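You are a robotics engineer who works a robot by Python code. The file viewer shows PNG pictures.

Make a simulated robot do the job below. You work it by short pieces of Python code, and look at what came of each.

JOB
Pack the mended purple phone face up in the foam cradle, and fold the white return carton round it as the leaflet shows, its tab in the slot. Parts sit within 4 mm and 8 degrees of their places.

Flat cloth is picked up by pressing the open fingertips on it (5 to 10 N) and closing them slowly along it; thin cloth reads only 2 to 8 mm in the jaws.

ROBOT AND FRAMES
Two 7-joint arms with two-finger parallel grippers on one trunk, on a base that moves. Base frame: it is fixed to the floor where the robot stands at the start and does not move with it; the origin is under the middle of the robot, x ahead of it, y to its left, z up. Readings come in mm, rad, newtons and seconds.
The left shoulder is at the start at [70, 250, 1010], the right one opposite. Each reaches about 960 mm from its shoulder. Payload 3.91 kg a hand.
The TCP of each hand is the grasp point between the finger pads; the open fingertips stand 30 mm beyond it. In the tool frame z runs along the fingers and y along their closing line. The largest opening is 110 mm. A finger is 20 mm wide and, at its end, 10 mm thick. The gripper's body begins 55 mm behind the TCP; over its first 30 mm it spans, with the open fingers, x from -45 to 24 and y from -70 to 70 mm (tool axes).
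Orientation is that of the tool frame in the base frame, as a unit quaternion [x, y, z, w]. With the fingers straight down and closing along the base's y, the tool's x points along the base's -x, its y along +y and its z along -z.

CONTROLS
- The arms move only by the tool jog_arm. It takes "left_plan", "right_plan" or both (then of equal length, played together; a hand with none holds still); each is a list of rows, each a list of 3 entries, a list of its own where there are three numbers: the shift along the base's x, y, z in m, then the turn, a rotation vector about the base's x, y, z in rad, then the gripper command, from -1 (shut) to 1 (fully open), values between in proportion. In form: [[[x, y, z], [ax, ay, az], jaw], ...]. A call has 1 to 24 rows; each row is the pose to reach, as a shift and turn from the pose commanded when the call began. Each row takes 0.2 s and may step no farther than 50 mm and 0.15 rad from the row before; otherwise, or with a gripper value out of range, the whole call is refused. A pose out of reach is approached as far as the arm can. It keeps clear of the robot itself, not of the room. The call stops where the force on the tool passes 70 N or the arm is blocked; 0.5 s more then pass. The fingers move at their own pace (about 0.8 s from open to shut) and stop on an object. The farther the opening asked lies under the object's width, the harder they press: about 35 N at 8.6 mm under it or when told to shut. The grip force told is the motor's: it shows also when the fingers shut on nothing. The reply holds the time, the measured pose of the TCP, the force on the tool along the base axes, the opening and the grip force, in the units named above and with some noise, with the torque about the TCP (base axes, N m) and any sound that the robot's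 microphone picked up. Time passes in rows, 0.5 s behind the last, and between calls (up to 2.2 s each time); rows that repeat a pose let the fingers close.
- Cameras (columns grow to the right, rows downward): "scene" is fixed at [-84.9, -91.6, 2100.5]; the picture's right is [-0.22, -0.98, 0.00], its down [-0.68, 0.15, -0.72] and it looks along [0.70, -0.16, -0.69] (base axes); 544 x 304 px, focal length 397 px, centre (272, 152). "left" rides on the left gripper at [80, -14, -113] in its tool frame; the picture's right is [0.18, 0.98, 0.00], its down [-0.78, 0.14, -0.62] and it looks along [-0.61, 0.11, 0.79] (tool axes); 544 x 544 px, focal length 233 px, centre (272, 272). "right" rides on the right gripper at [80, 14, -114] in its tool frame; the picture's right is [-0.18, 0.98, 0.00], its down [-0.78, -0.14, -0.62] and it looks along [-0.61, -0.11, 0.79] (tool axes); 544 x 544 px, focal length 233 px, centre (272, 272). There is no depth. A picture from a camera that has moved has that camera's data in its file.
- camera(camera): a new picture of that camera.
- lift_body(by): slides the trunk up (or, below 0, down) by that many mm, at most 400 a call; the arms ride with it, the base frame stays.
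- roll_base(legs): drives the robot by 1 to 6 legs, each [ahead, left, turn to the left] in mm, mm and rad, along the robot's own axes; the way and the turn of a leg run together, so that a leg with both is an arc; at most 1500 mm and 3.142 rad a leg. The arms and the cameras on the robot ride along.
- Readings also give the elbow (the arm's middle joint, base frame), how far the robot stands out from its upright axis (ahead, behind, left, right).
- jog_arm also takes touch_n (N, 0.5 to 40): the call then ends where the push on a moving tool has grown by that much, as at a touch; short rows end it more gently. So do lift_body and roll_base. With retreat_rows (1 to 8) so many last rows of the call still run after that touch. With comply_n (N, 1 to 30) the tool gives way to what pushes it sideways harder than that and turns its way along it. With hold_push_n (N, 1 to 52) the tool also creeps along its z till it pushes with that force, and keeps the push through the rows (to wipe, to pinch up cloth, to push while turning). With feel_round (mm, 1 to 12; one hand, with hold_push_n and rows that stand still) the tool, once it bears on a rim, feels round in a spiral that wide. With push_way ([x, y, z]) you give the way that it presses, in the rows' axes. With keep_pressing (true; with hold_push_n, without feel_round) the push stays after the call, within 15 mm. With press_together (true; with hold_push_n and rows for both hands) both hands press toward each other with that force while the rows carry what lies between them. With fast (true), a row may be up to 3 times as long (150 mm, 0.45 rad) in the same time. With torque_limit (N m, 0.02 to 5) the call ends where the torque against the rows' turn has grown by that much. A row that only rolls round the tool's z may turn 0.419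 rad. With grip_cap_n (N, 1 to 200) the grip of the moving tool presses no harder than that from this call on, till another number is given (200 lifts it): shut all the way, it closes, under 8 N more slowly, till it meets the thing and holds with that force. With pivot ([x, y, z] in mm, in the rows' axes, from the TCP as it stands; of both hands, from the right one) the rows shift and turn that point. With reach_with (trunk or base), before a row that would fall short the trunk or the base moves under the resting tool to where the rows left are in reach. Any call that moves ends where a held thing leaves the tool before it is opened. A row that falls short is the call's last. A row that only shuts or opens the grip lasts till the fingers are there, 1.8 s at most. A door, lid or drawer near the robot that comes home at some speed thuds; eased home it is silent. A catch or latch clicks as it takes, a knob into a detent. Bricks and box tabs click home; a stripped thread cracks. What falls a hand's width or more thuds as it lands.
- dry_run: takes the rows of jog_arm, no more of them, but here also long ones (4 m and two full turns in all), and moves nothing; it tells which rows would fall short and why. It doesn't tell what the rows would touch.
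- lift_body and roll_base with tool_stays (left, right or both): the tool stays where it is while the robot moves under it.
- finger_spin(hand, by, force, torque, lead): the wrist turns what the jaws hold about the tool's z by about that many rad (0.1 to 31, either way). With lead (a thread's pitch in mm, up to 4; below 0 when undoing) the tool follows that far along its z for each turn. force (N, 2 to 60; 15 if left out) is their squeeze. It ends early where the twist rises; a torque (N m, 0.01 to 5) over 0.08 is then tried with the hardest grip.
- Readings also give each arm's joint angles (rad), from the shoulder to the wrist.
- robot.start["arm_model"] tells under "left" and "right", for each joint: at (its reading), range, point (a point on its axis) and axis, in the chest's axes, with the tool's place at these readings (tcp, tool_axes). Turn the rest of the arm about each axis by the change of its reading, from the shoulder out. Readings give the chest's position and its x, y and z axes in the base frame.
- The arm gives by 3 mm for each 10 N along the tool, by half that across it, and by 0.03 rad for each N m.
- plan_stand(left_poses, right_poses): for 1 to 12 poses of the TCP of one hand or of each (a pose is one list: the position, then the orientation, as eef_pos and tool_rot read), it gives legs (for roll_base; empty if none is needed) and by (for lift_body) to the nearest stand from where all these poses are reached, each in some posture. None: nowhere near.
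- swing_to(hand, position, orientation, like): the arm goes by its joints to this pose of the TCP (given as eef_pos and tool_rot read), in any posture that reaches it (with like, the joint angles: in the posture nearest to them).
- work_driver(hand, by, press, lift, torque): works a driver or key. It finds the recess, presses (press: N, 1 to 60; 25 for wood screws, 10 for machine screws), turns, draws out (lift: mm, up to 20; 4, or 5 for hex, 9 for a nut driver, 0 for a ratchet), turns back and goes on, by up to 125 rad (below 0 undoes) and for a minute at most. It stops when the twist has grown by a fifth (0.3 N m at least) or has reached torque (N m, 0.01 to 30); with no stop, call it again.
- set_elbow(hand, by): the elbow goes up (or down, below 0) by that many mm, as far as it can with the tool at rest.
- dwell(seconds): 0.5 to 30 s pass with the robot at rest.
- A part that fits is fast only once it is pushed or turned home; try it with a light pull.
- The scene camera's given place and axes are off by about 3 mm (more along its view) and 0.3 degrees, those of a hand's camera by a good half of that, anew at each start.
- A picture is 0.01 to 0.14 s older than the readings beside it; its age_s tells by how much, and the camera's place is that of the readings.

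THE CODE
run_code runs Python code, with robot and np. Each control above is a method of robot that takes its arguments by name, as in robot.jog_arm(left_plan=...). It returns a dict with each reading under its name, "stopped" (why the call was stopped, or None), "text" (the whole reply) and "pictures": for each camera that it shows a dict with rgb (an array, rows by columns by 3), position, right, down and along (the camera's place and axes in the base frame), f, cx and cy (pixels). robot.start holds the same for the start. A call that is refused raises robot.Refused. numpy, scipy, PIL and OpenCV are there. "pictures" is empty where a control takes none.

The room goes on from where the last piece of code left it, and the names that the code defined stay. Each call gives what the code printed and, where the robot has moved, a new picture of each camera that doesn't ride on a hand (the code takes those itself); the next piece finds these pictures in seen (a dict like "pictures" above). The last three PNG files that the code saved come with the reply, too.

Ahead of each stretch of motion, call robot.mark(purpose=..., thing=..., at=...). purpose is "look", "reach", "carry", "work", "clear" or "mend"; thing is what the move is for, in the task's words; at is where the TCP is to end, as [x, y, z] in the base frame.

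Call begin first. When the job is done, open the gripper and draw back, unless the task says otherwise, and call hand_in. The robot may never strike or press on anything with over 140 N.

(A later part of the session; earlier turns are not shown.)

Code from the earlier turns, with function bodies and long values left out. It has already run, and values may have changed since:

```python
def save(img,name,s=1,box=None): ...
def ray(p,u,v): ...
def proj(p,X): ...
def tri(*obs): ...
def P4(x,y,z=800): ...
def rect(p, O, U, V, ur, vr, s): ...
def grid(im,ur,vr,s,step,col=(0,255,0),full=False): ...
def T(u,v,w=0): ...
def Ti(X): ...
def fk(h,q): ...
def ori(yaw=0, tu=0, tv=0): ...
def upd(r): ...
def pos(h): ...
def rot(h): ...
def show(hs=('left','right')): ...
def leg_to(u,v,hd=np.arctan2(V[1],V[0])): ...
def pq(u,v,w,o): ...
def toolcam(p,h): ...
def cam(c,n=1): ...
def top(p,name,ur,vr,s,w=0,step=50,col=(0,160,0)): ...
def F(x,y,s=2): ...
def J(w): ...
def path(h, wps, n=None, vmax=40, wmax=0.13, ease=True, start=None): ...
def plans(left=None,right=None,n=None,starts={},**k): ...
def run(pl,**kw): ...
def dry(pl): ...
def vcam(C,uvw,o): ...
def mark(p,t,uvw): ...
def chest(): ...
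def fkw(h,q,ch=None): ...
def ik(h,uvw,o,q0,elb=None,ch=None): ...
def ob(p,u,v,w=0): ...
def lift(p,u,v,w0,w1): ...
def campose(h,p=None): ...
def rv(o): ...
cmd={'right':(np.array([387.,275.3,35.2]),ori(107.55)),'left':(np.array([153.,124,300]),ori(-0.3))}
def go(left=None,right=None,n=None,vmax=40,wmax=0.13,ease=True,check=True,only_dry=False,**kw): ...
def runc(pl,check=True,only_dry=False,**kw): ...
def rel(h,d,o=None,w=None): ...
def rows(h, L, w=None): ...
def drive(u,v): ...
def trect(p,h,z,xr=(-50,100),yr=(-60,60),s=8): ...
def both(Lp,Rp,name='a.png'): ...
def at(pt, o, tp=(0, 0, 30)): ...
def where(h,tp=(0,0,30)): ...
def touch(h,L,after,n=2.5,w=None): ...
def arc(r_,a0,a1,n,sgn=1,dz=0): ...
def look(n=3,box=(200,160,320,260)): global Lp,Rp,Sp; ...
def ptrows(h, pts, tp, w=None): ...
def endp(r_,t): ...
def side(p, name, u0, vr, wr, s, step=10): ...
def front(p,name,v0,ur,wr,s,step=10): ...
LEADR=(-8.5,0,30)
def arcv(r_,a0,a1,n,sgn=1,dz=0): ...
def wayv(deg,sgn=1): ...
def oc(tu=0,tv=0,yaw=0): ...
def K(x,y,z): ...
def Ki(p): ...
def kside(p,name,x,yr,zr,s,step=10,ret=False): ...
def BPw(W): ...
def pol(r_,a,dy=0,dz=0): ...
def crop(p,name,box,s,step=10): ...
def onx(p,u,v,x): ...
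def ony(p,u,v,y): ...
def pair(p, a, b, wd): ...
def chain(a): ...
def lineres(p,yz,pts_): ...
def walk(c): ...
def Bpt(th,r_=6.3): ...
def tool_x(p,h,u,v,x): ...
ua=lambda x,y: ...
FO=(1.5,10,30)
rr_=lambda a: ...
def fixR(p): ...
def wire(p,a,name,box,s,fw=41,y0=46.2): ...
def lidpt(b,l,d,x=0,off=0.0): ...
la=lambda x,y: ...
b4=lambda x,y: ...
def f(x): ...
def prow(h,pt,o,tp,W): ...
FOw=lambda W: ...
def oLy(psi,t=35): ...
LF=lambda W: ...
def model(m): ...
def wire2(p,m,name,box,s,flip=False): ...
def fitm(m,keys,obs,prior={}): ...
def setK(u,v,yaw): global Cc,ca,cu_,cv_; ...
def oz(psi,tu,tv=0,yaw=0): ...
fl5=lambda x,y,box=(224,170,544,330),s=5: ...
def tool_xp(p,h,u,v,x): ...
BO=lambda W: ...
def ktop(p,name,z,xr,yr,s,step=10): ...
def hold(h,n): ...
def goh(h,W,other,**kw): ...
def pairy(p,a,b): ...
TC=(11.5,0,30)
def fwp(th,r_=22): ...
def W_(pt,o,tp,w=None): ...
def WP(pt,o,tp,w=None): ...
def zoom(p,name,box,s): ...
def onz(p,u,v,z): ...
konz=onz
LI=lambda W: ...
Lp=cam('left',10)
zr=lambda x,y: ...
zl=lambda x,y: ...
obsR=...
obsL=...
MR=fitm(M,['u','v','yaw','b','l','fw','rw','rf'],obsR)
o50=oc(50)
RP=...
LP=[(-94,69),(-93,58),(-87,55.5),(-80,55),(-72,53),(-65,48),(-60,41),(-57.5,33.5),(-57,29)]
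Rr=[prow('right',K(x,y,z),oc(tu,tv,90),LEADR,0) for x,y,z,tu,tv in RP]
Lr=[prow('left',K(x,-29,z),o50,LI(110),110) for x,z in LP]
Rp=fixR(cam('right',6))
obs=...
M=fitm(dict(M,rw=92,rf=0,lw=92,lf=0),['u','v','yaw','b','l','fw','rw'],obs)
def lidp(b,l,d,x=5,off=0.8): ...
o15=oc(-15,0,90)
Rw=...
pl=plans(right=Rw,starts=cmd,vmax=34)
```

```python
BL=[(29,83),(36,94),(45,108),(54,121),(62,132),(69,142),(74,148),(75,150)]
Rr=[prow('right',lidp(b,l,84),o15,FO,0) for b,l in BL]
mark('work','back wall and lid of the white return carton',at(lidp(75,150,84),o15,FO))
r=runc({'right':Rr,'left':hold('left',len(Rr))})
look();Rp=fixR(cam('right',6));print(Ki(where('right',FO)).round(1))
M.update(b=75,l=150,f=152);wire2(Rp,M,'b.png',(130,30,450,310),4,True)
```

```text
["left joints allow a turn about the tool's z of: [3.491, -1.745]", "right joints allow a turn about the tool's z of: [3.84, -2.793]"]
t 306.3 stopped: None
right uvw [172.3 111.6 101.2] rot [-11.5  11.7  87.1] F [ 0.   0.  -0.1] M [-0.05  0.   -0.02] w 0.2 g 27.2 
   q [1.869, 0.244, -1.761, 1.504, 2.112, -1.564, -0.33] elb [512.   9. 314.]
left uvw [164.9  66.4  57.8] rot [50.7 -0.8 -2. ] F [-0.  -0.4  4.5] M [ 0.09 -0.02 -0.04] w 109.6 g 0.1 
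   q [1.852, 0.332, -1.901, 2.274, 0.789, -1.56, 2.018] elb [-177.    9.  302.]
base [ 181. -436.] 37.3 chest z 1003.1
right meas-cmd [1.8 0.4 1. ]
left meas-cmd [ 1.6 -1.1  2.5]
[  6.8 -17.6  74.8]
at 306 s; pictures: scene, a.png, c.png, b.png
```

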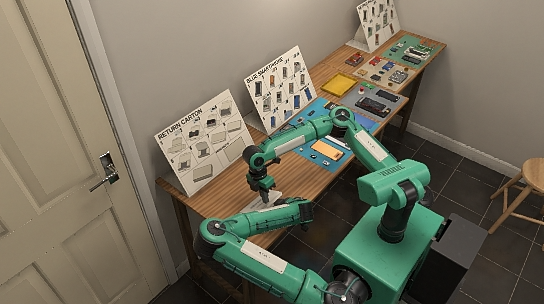

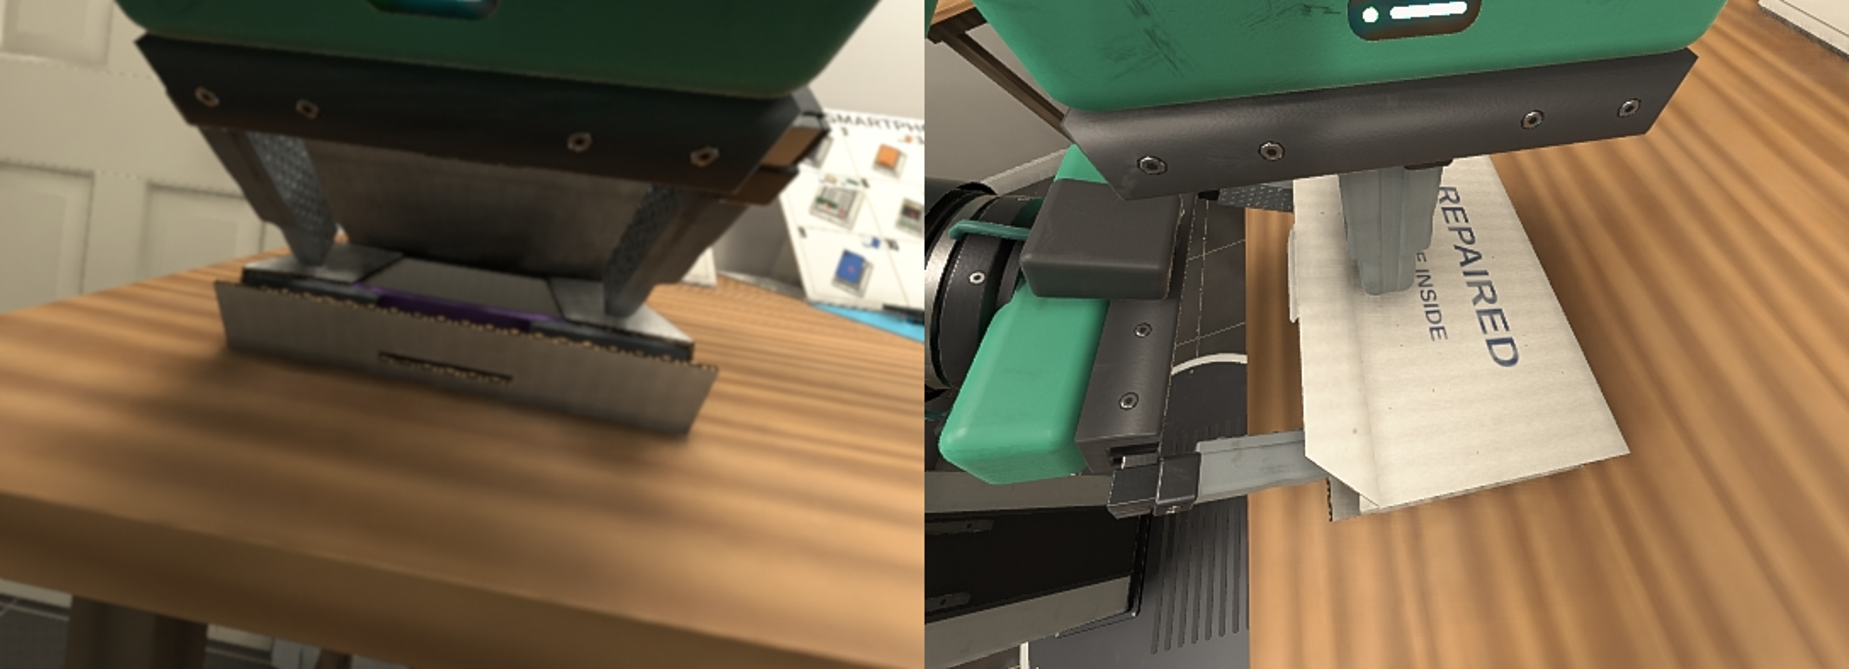

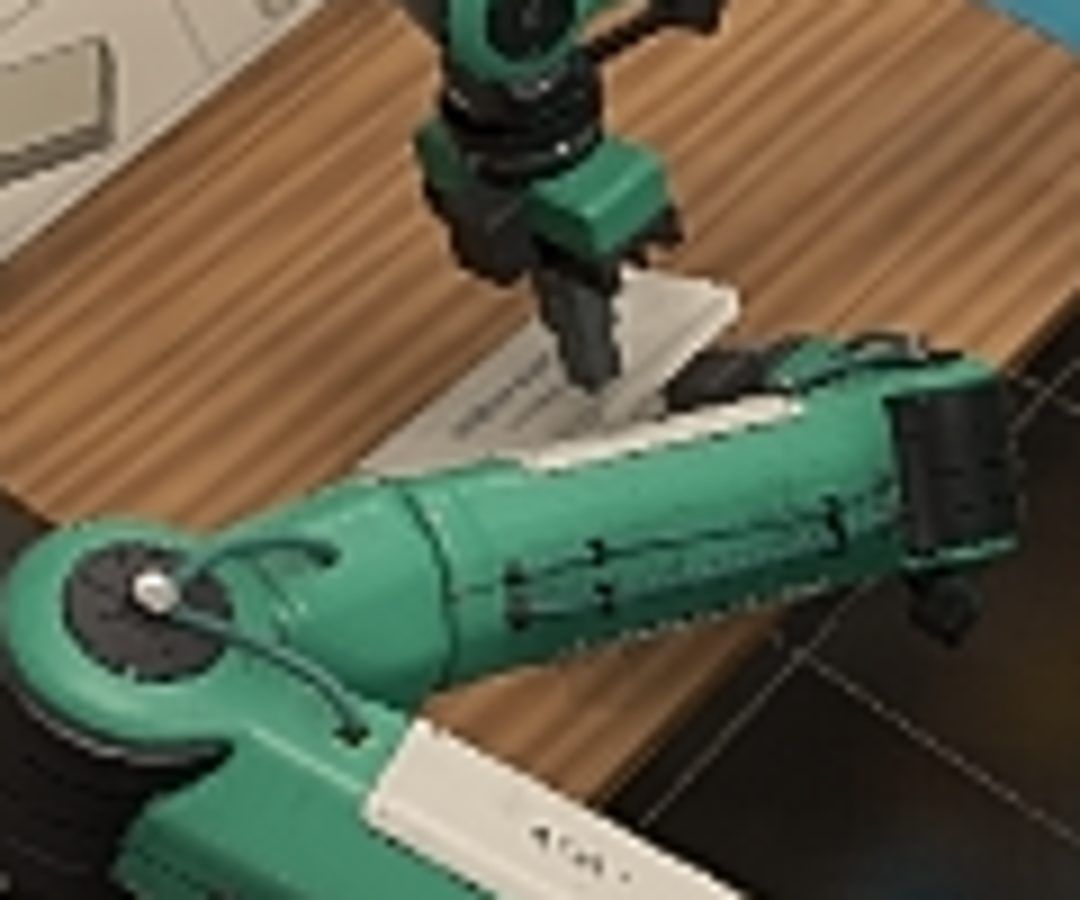

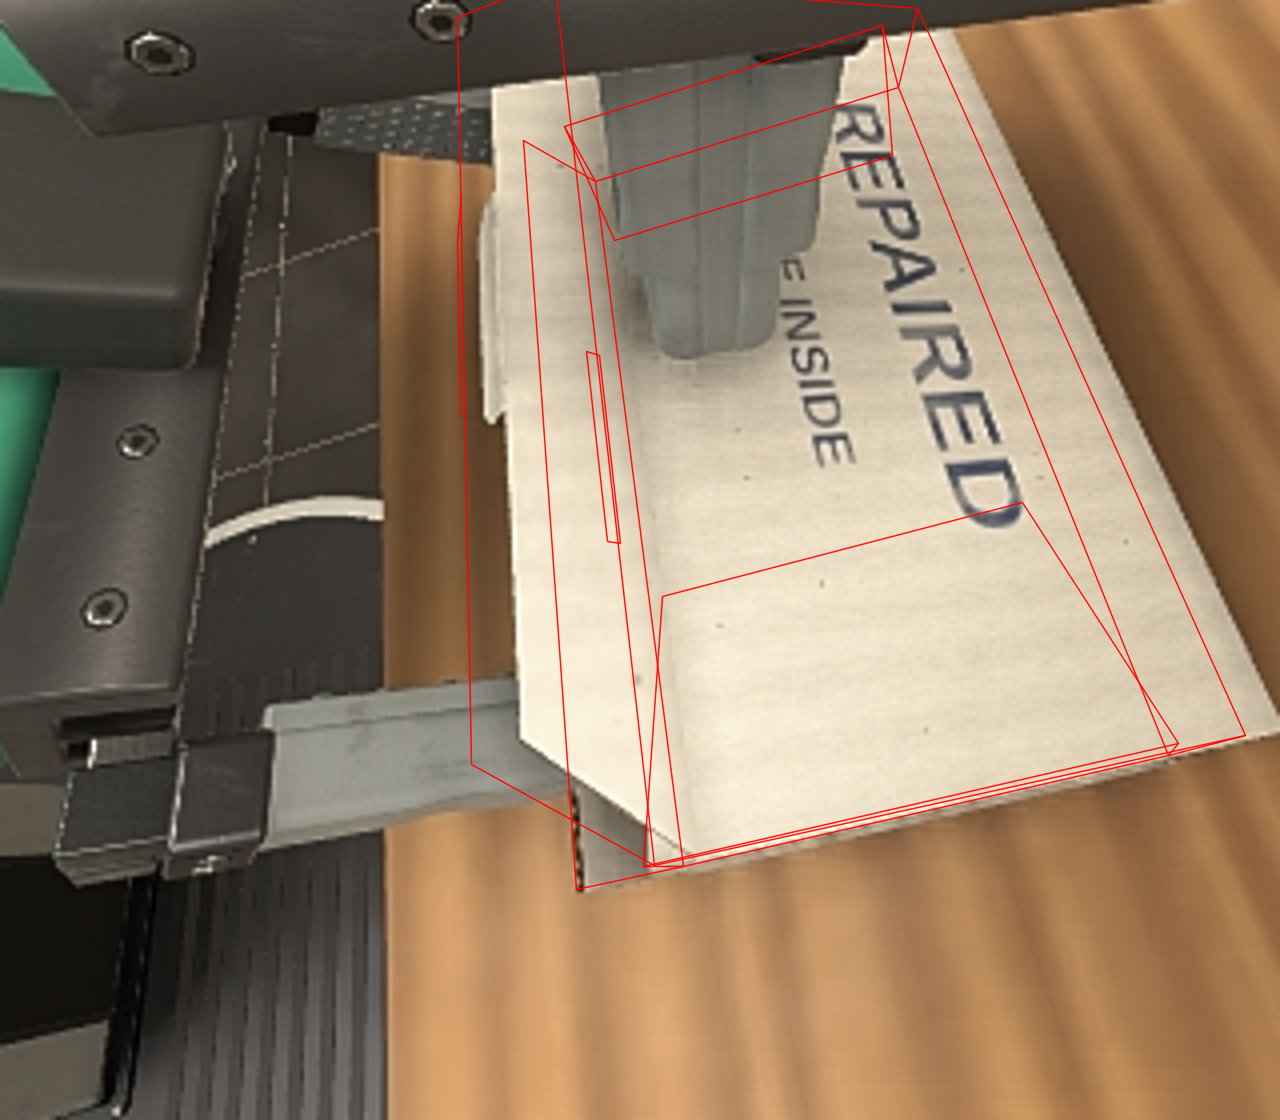

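```python
obs=[(Rp,k,ua(*q_)) for k,q_ in[('HR',(1629,453)),('CR',(1381,509)),('ER',(1305,456)),('F1R',(1333,521)),(('HR','HL'),(1490,158)),(('ER','EL'),(1294,181))]]
M=fitm(M,['u','v','yaw','b','l','f'],obs,{'u':(166.8,1),'v':(112,1),'yaw':(-2.2,1)})
for k in('HR','CR','ER','tR'): print(k,Ki(Ti(model(M)[k])).round(1))
print(Ki(where('left',TC)).round(1))
```

```text
{'u': 166.8, 'v': 113.2, 'yaw': -2.5, 'b': 68.4, 'l': 148.2, 'f': 136.1, 't': 87.0, 'fw': 68.0, 'rw': 92.0, 'rf': 0.0, 'lw': 92.0, 'lf': 0.0} [ 1.4 -0.5 -0.2  1.4 -0.9 -1.9  0.4  0.5  0.6 -0.2  0.   1.2 -0.3]
HR [82.  58.2 30. ]
CR [ 81.4 -21.7  79.5]
ER [ 67.3 -37.1  94.4]
tR [ 16.5 -43.8  87.8]
[ -0.4 -29.7  29.9]
at 306 s; pictures: none, as the robot has not moved
```

```python
LP=[(-2,-29.5,33,50),(-2,-31,39,50),(-2,-42,42,50),(-3,-62,42,49),(-6,-82,42,47),(-12,-92,41,46),(-18,-95,39,45),(-24,-96,37,45),(-29,-96,35,45),(-32,-96,34,45)]
BL=[(68.4,148),(68.6,148.5),(69.5,150),(71,153),(74,158),(77.5,164.5),(81,171),(83.5,176),(85,178.8),(85.5,179.6)]
Lr=[prow('left',K(x,y,z),oc(t),TC,110) for x,y,z,t in LP]
print(Ki(lidp(68.4,148,88.5)).round(1),Ki(lidp(75,150,84)).round(1))
Rr=[prow('right',lidp(b,l,88.5,5,off),oc(tu,0,90),FO,0) for (b,l),off,tu in zip(BL,np.linspace(-1.8,-0.3,10),np.linspace(-15,-6,10))]
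mark('work','lid of the white return carton',at(lidp(85.5,179.6,88.5),oc(-6,0,90),FO))
r=runc({'right':Rr,'left':Lr})
look();Rp=fixR(cam('right',6));print(Ki(where('right',FO)).round(1))
M.update(b=85.5,l=179.6,f=180);wire2(Rp,M,'b.png',(100,10,420,310),4,True)
```

```text
[  5.  -17.   77.6] [  5.  -18.1  73.8]
["left joints allow a turn about the tool's z of: [4.538, -1.222]", "right joints allow a turn about the tool's z of: [3.665, -2.793]"]
t 308.7 stopped: None
right uvw [170.9  85.5  69.2] rot [-4.   4.4 87.4] F [ 0.5  4.9 16.6] M [ 0.07 -0.01  0.01] w 0.2 g 27.4 
   q [1.892, 0.276, -1.813, 1.703, 1.953, -1.4, -0.187] elb [525.   3. 323.]
left uvw [130.9   3.8  62.7] rot [45.5 -0.9 -2.4] F [0.6 0.5 0. ] M [-0.01 -0.03 -0.04] w 109.6 g 0.0 
   q [1.876, 0.389, -1.852, 2.45, 0.913, -1.621, 2.077] elb [-201.   -2.  316.]
base [ 181. -436.] 37.3 chest z 1004.5
right meas-cmd [1.4 0.4 8. ]
left meas-cmd [-0.1 -0.3 -0.6]
[  6.2 -39.2  40.3]
at 309 s; pictures: scene, a.png, c.png, b.png
```

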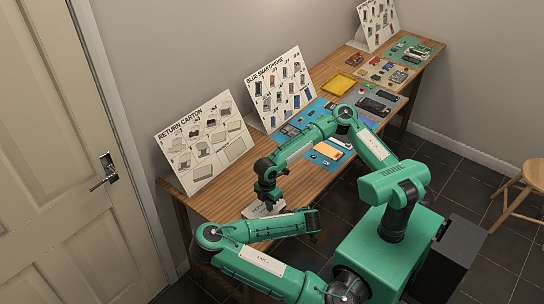

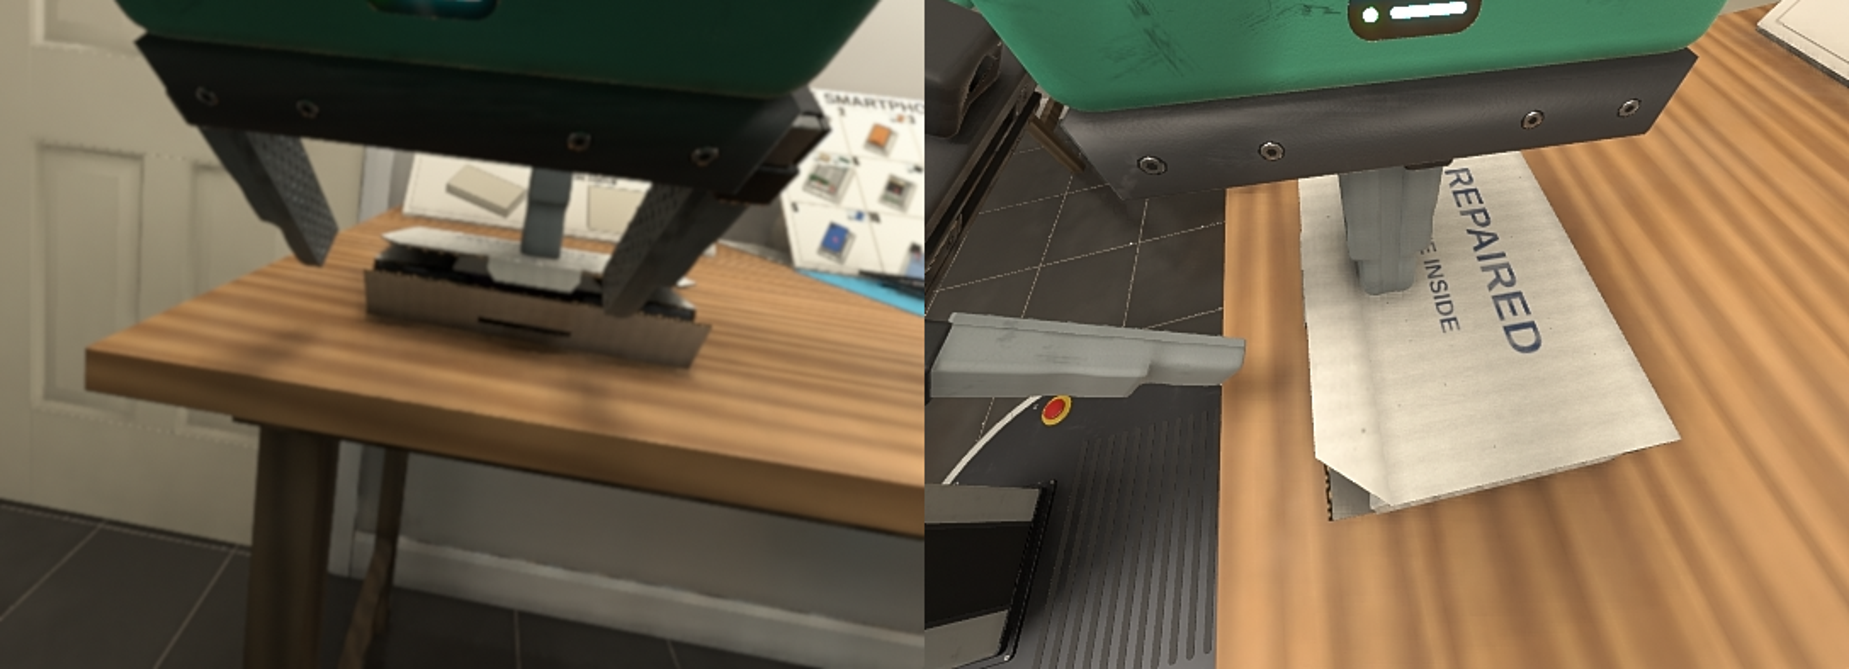

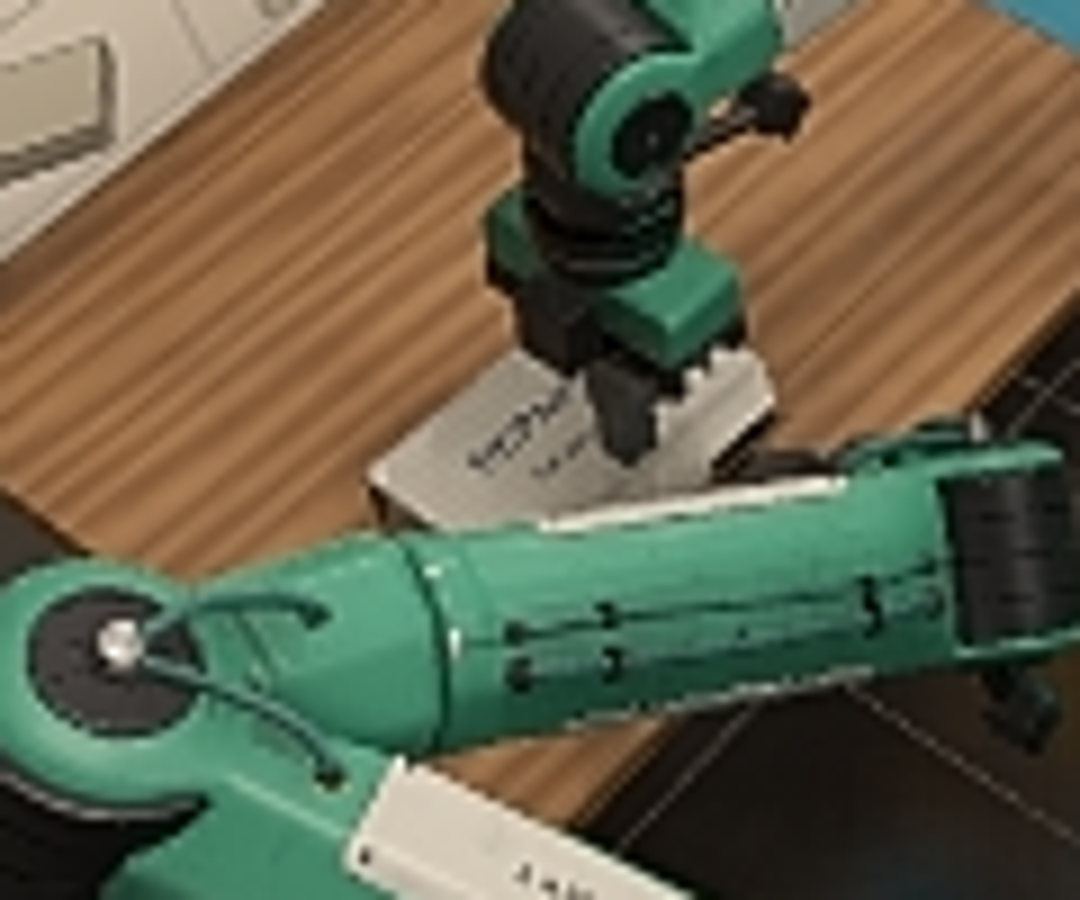

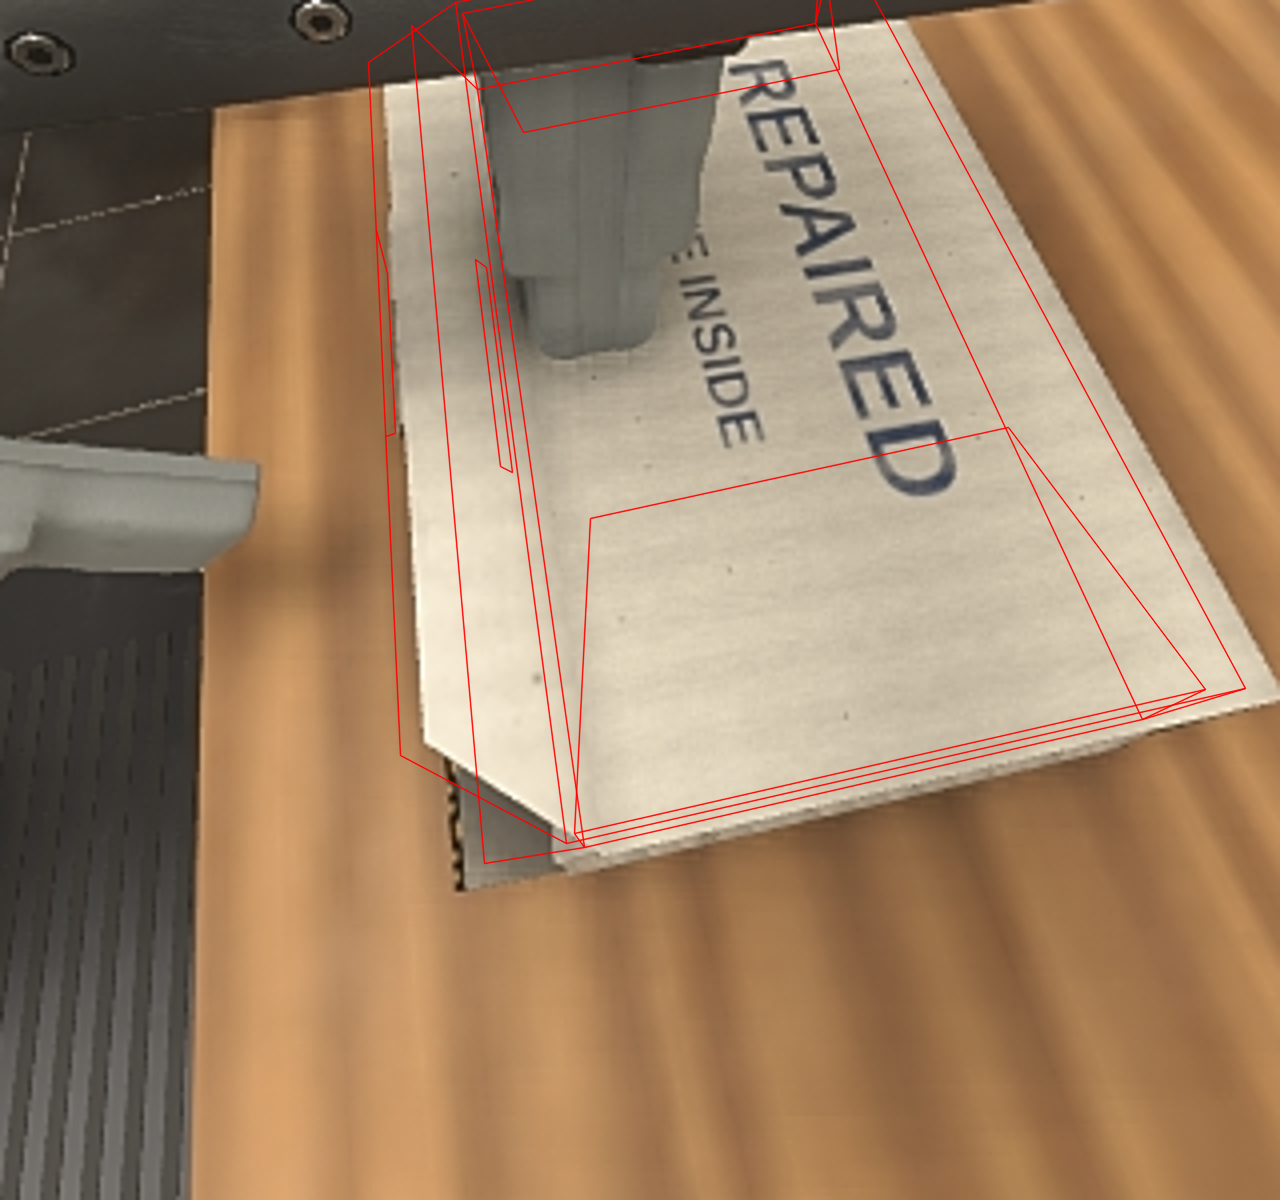

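```python
Lp=cam('left',8)
obs=[(Rp,k,ua(*q_)) for k,q_ in[('HR',(1680,438)),('CR',(1394,505)),('ER',(1316,458)),('F1R',(1332,521)),(('HR','HL'),(1523,155)),(('ER','EL'),(1299,181)),('WfR',(1371,508))]]
obs+=[(Lp,k,la(*q_)) for k,q_ in[('F0L',(367,311)),('F0R',(692,367)),('F1L',(364,269)),('F1R',(712,324))]]
M=fitm(M,['u','v','yaw','b','l','f','fw','rw'],obs,{'l':(174,1),'f':(174,0.2)})
for k in('HR','CR','ER','tR','F1R','F0L'): print(k,Ki(Ti(model(M)[k])).round(1))
wire2(Lp,M,'a.png',(110,165,345,275),7,True);zoom(Lp,'b.png',(110,165,345,275),7)
```

```text
{'u': 167.7, 'v': 109.7, 'yaw': -2.4, 'b': 69.6, 'l': 173.6, 'f': 170.1, 't': 87.0, 'fw': 66.8, 'rw': 89.9, 'rf': 0.0, 'lw': 92.0, 'lf': 0.0} [ 0.2  1.   0.2  2.1 -0.  -1.6  0.7  2.2  0.2 -0.  -0.1  0.  -2.4 -0.
 -0.5 -0.2 -2.5  0.7 -2.4 -0.2 -0.4 -0.8]
HR [82.9 54.4 30.3]
CR [ 82.4 -39.1  40.7]
ER [ 68.3 -60.2  44.4]
tR [ 17.5 -62.1  34.9]
F1R [ 82.3 -60.4  28.1]
F0L [-81.2 -48.    1.2]
at 309 s; pictures: a.png, b.png
```

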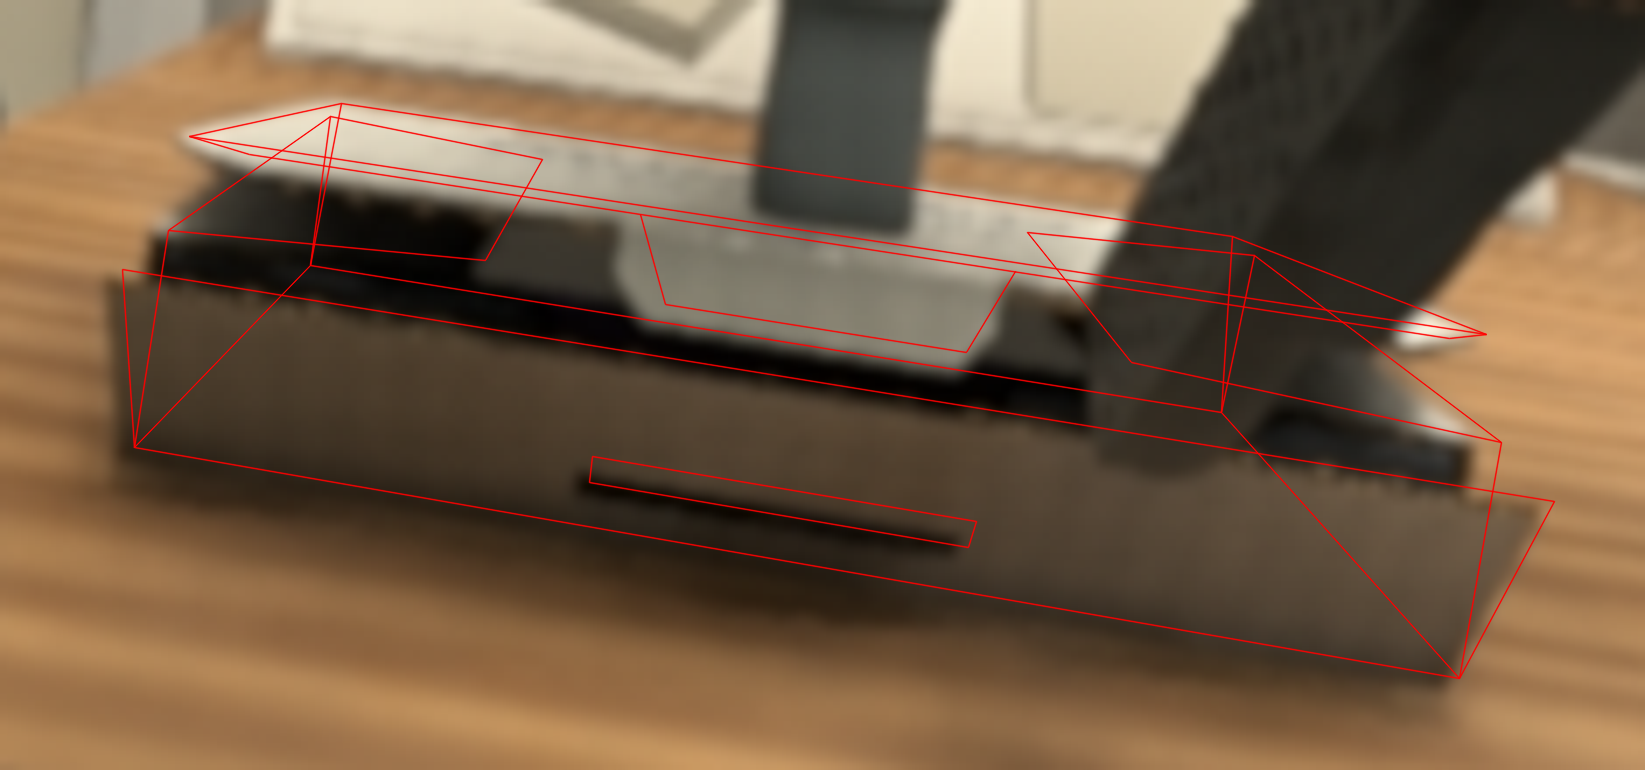

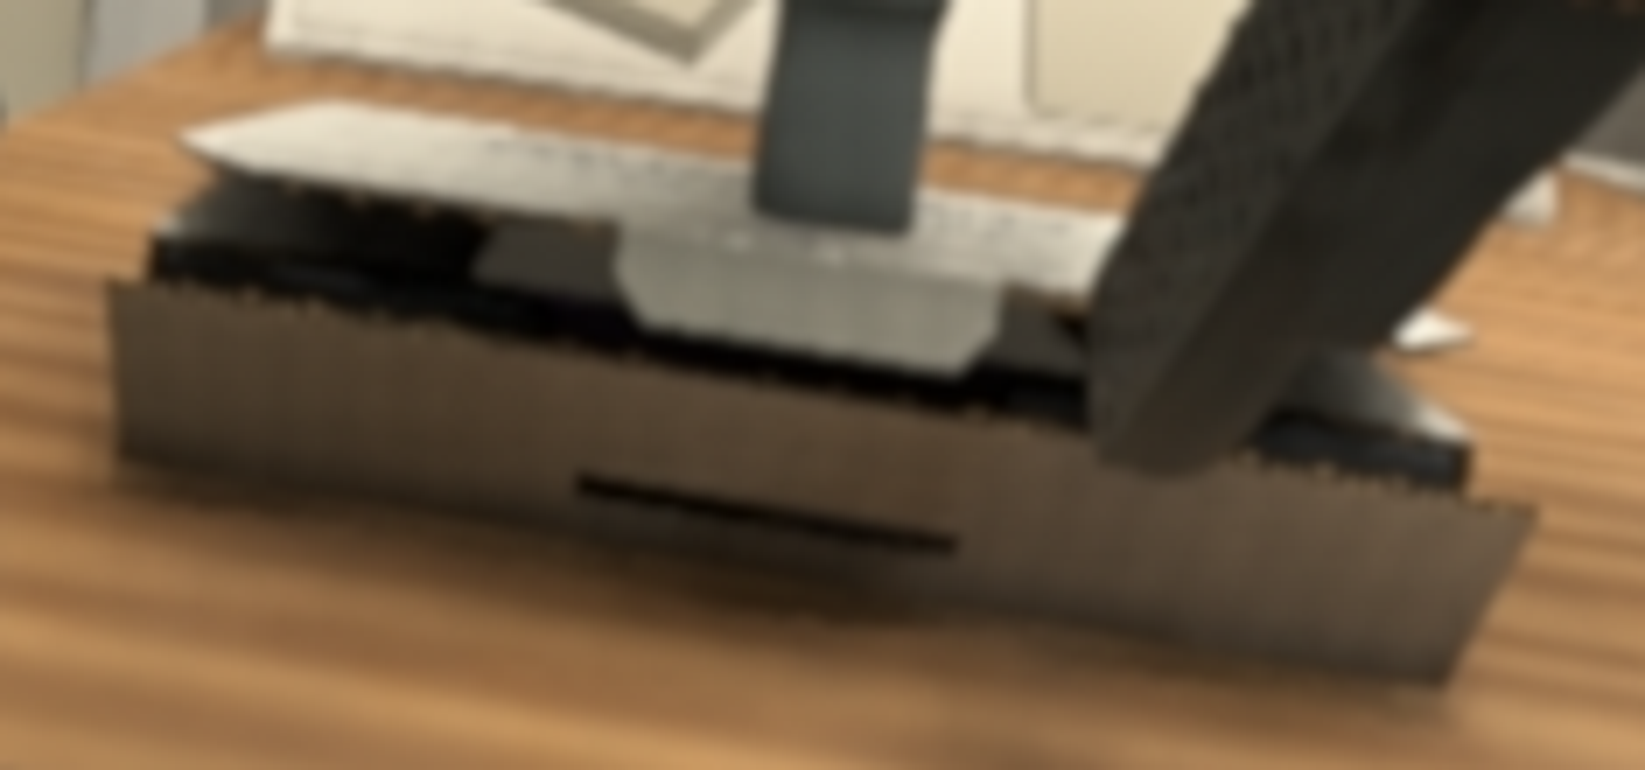

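```python
setK(166.8,109.7,-2.4);oV=oc(0,0,90)
LF=lambda W:(-8.5,-W/2,30)
LB=lambda W:(-8.5,W/2,30)
print(Ki(where('left',LF(110))).round(1))
oG=oLy(90,35)
Lw=[WP(K(x,y,z),oLy(ps,t),LF(110),110) for x,y,z,ps,t in[(-8,-92,40,18,42),(-42,-90,28,42,38),(-68,-76,18,66,35),(-76,-62,15,78,35)]]
mark('reach','front and back walls of the white return carton',at(K(-75.5,0,14.5),oG,LEADR))
pl=plans(left=Lw,starts=cmd,vmax=30,wmax=0.13);n_=len(pl['left']);pl['right']=rows('right',[(0,0,3)]+[(0,0,5.5)]*(n_-1));r=runc(pl)
look();print(Ki(where('left',LF(110))).round(1),Ki(where('left',LB(110))).round(1),Ki(where('right',FO)).round(1))
```

```text
[ 23.6 -80.   47.6]
["left joints allow a turn about the tool's z of: [2.618, -3.84]", "right joints allow a turn about the tool's z of: [3.665, -2.793]"]
t 312.2 stopped: None
left uvw [56.1 99.9 35.2] rot [ 29.5 -25.3 -77.8] F [ 0.   1.  -0.1] M [-0.02  0.03  0.03] w 109.6 g 0.0 
   q [1.909, 0.876, -2.025, 2.025, 1.962, -0.728, -0.468] elb [-362. -105.  284.]
right uvw [170.7  86.   68.7] rot [-4.3  4.7 87.4] F [0.6 1.8 6.5] M [ 0.   -0.03 -0.05] w 0.2 g 27.2 
   q [1.89, 0.276, -1.812, 1.703, 1.958, -1.405, -0.187] elb [525.   5. 320.]
base [ 181. -436.] 37.3 chest z 1003.1
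left meas-cmd [ 0.9 -1.2  0.5]
right meas-cmd [1.2 0.9 2. ]
[-75.  -63.4  16.1] [-97.4  44.3  15.7] [  6.3 -36.5  39.8]
at 312 s; pictures: scene, a.png, c.png
```

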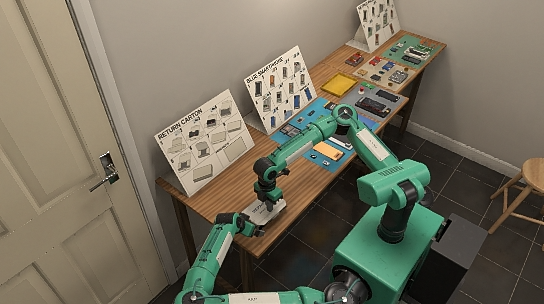

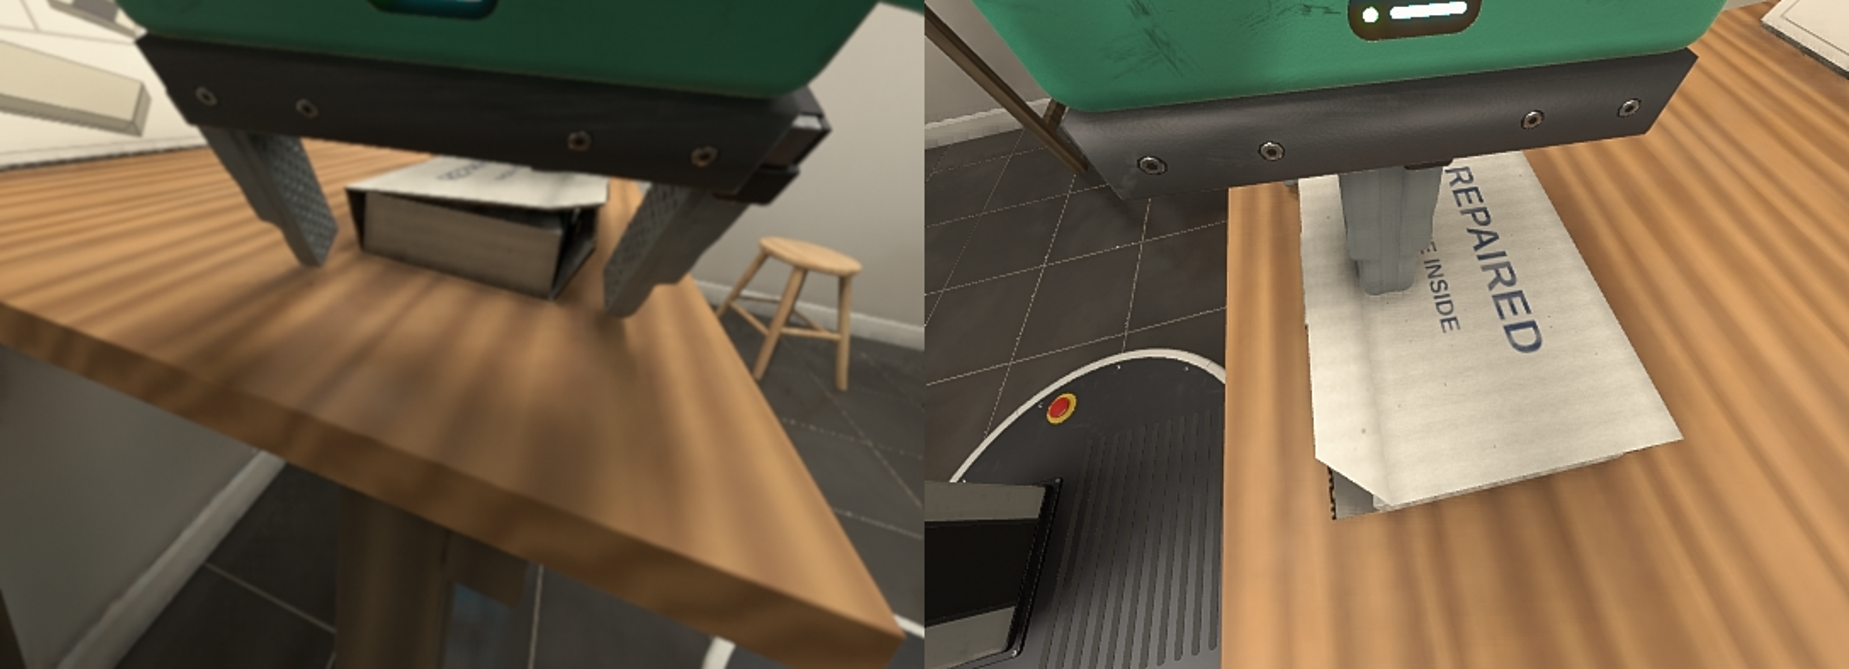

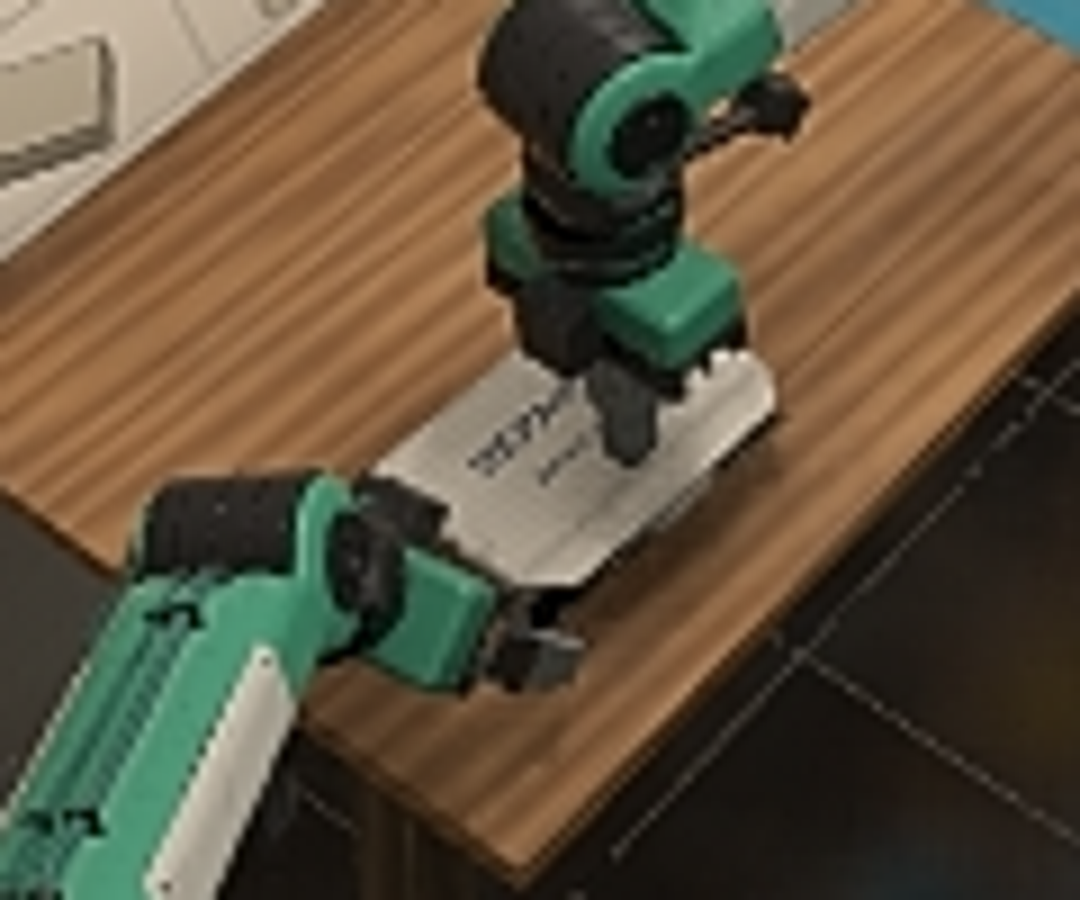

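```python
Lp=cam('left',8)
zoom(Lp,'a.png',(160,195,370,310),8)
for n_,q_ in dict(F0=(553,298),B0=(361,250),H=(346,188),C=(561,209),Wf=(561,231),F1=(588,243)).items(): print(n_,onx(Lp,*la(*q_),-81.8).round(1))
for n_,q_ in dict(F0=(553,298),B0=(361,250)).items(): print(n_,konz(Lp,*la(*q_),0.5).round(1))
print(Ki(Ti(np.array(Lp['position']))))
```

```text
F0 [-81.8 -47.9   1.5]
B0 [-81.8  45.7   0.2]
H [-81.8  55.2  29.9]
C [-81.8 -44.5  39.9]
Wf [-81.8 -46.   31. ]
F1 [-81.8 -57.   28.5]
F0 [-79.9 -47.8   0.5]
B0 [-82.3  45.3   0.5]
[-236.911  -54.684   80.8  ]
at 312 s; pictures: a.png
```

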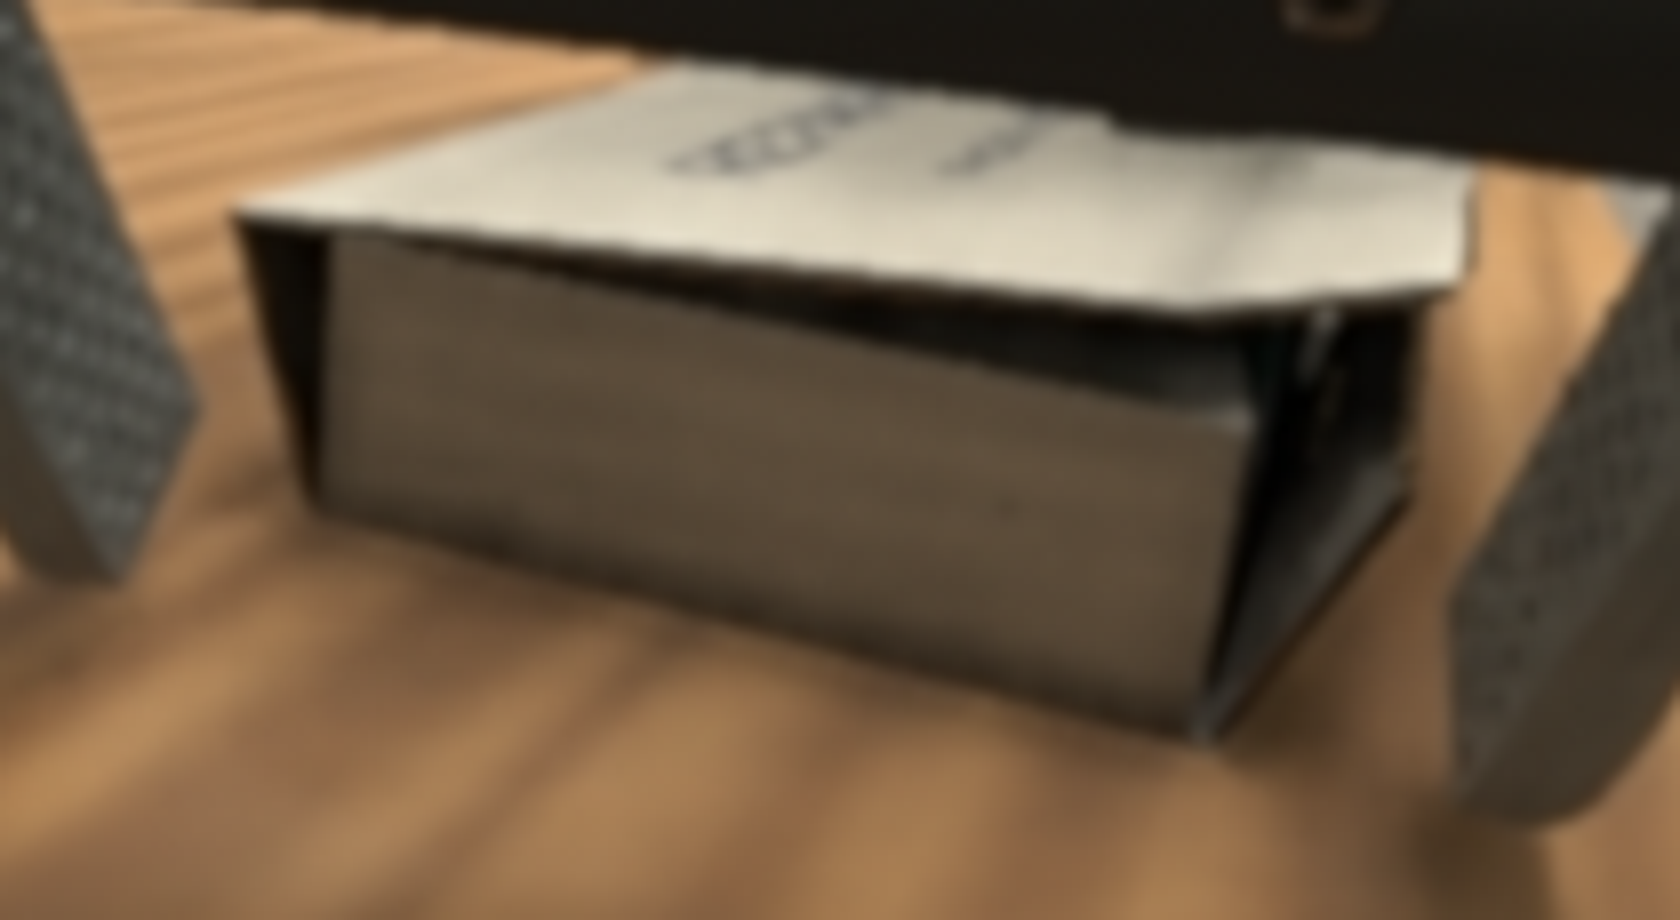

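```python
Lr=[prow('left',K(x,y,z),oLy(ps,35),LF(110),110) for x,y,z,ps in[(-75.5,-57,14.3,79),(-75.2,-52,14,81.5),(-75,-50.5,14,85),(-75,-50.5,14,88.5),(-75,-50.8,14,90)]]
r=runc({'left':Lr,'right':hold('right',len(Lr))})
look();print(Ki(where('left',LF(110))).round(1),Ki(where('left',LB(110))).round(1),Ki(where('right',FO)).round(1))
zoom(Lp,'b.png',(160,195,370,310),8)
```

```text
["left joints allow a turn about the tool's z of: [2.269, -4.363]", "right joints allow a turn about the tool's z of: [3.665, -2.793]"]
t 313.5 stopped: None
left uvw [ 67.7 117.9  34.1] rot [ 27.3 -28.8 -89.1] F [ 0.8 -1.   0.8] M [-0.08  0.01  0.  ] w 109.6 g 0.0 
   q [1.813, 0.817, -1.92, 1.892, 2.103, -0.862, -0.766] elb [-344.  -81.  265.]
right uvw [170.6  85.8  68.4] rot [-4.6  4.6 87.4] F [0.5 0.8 6. ] M [ 0.06 -0.04 -0.02] w 0.2 g 27.2 
   q [1.89, 0.276, -1.812, 1.703, 1.958, -1.405, -0.187] elb [525.   5. 320.]
base [ 181. -436.] 37.3 chest z 1003.2
left meas-cmd [-0.2 -0.1  0.4]
right meas-cmd [1.1 0.7 1.7]
[-75.  -51.1  14.9] [-74.9  58.9  14.5] [  6.3 -36.8  39.6]
at 314 s; pictures: scene, a.png, c.png, b.png
```

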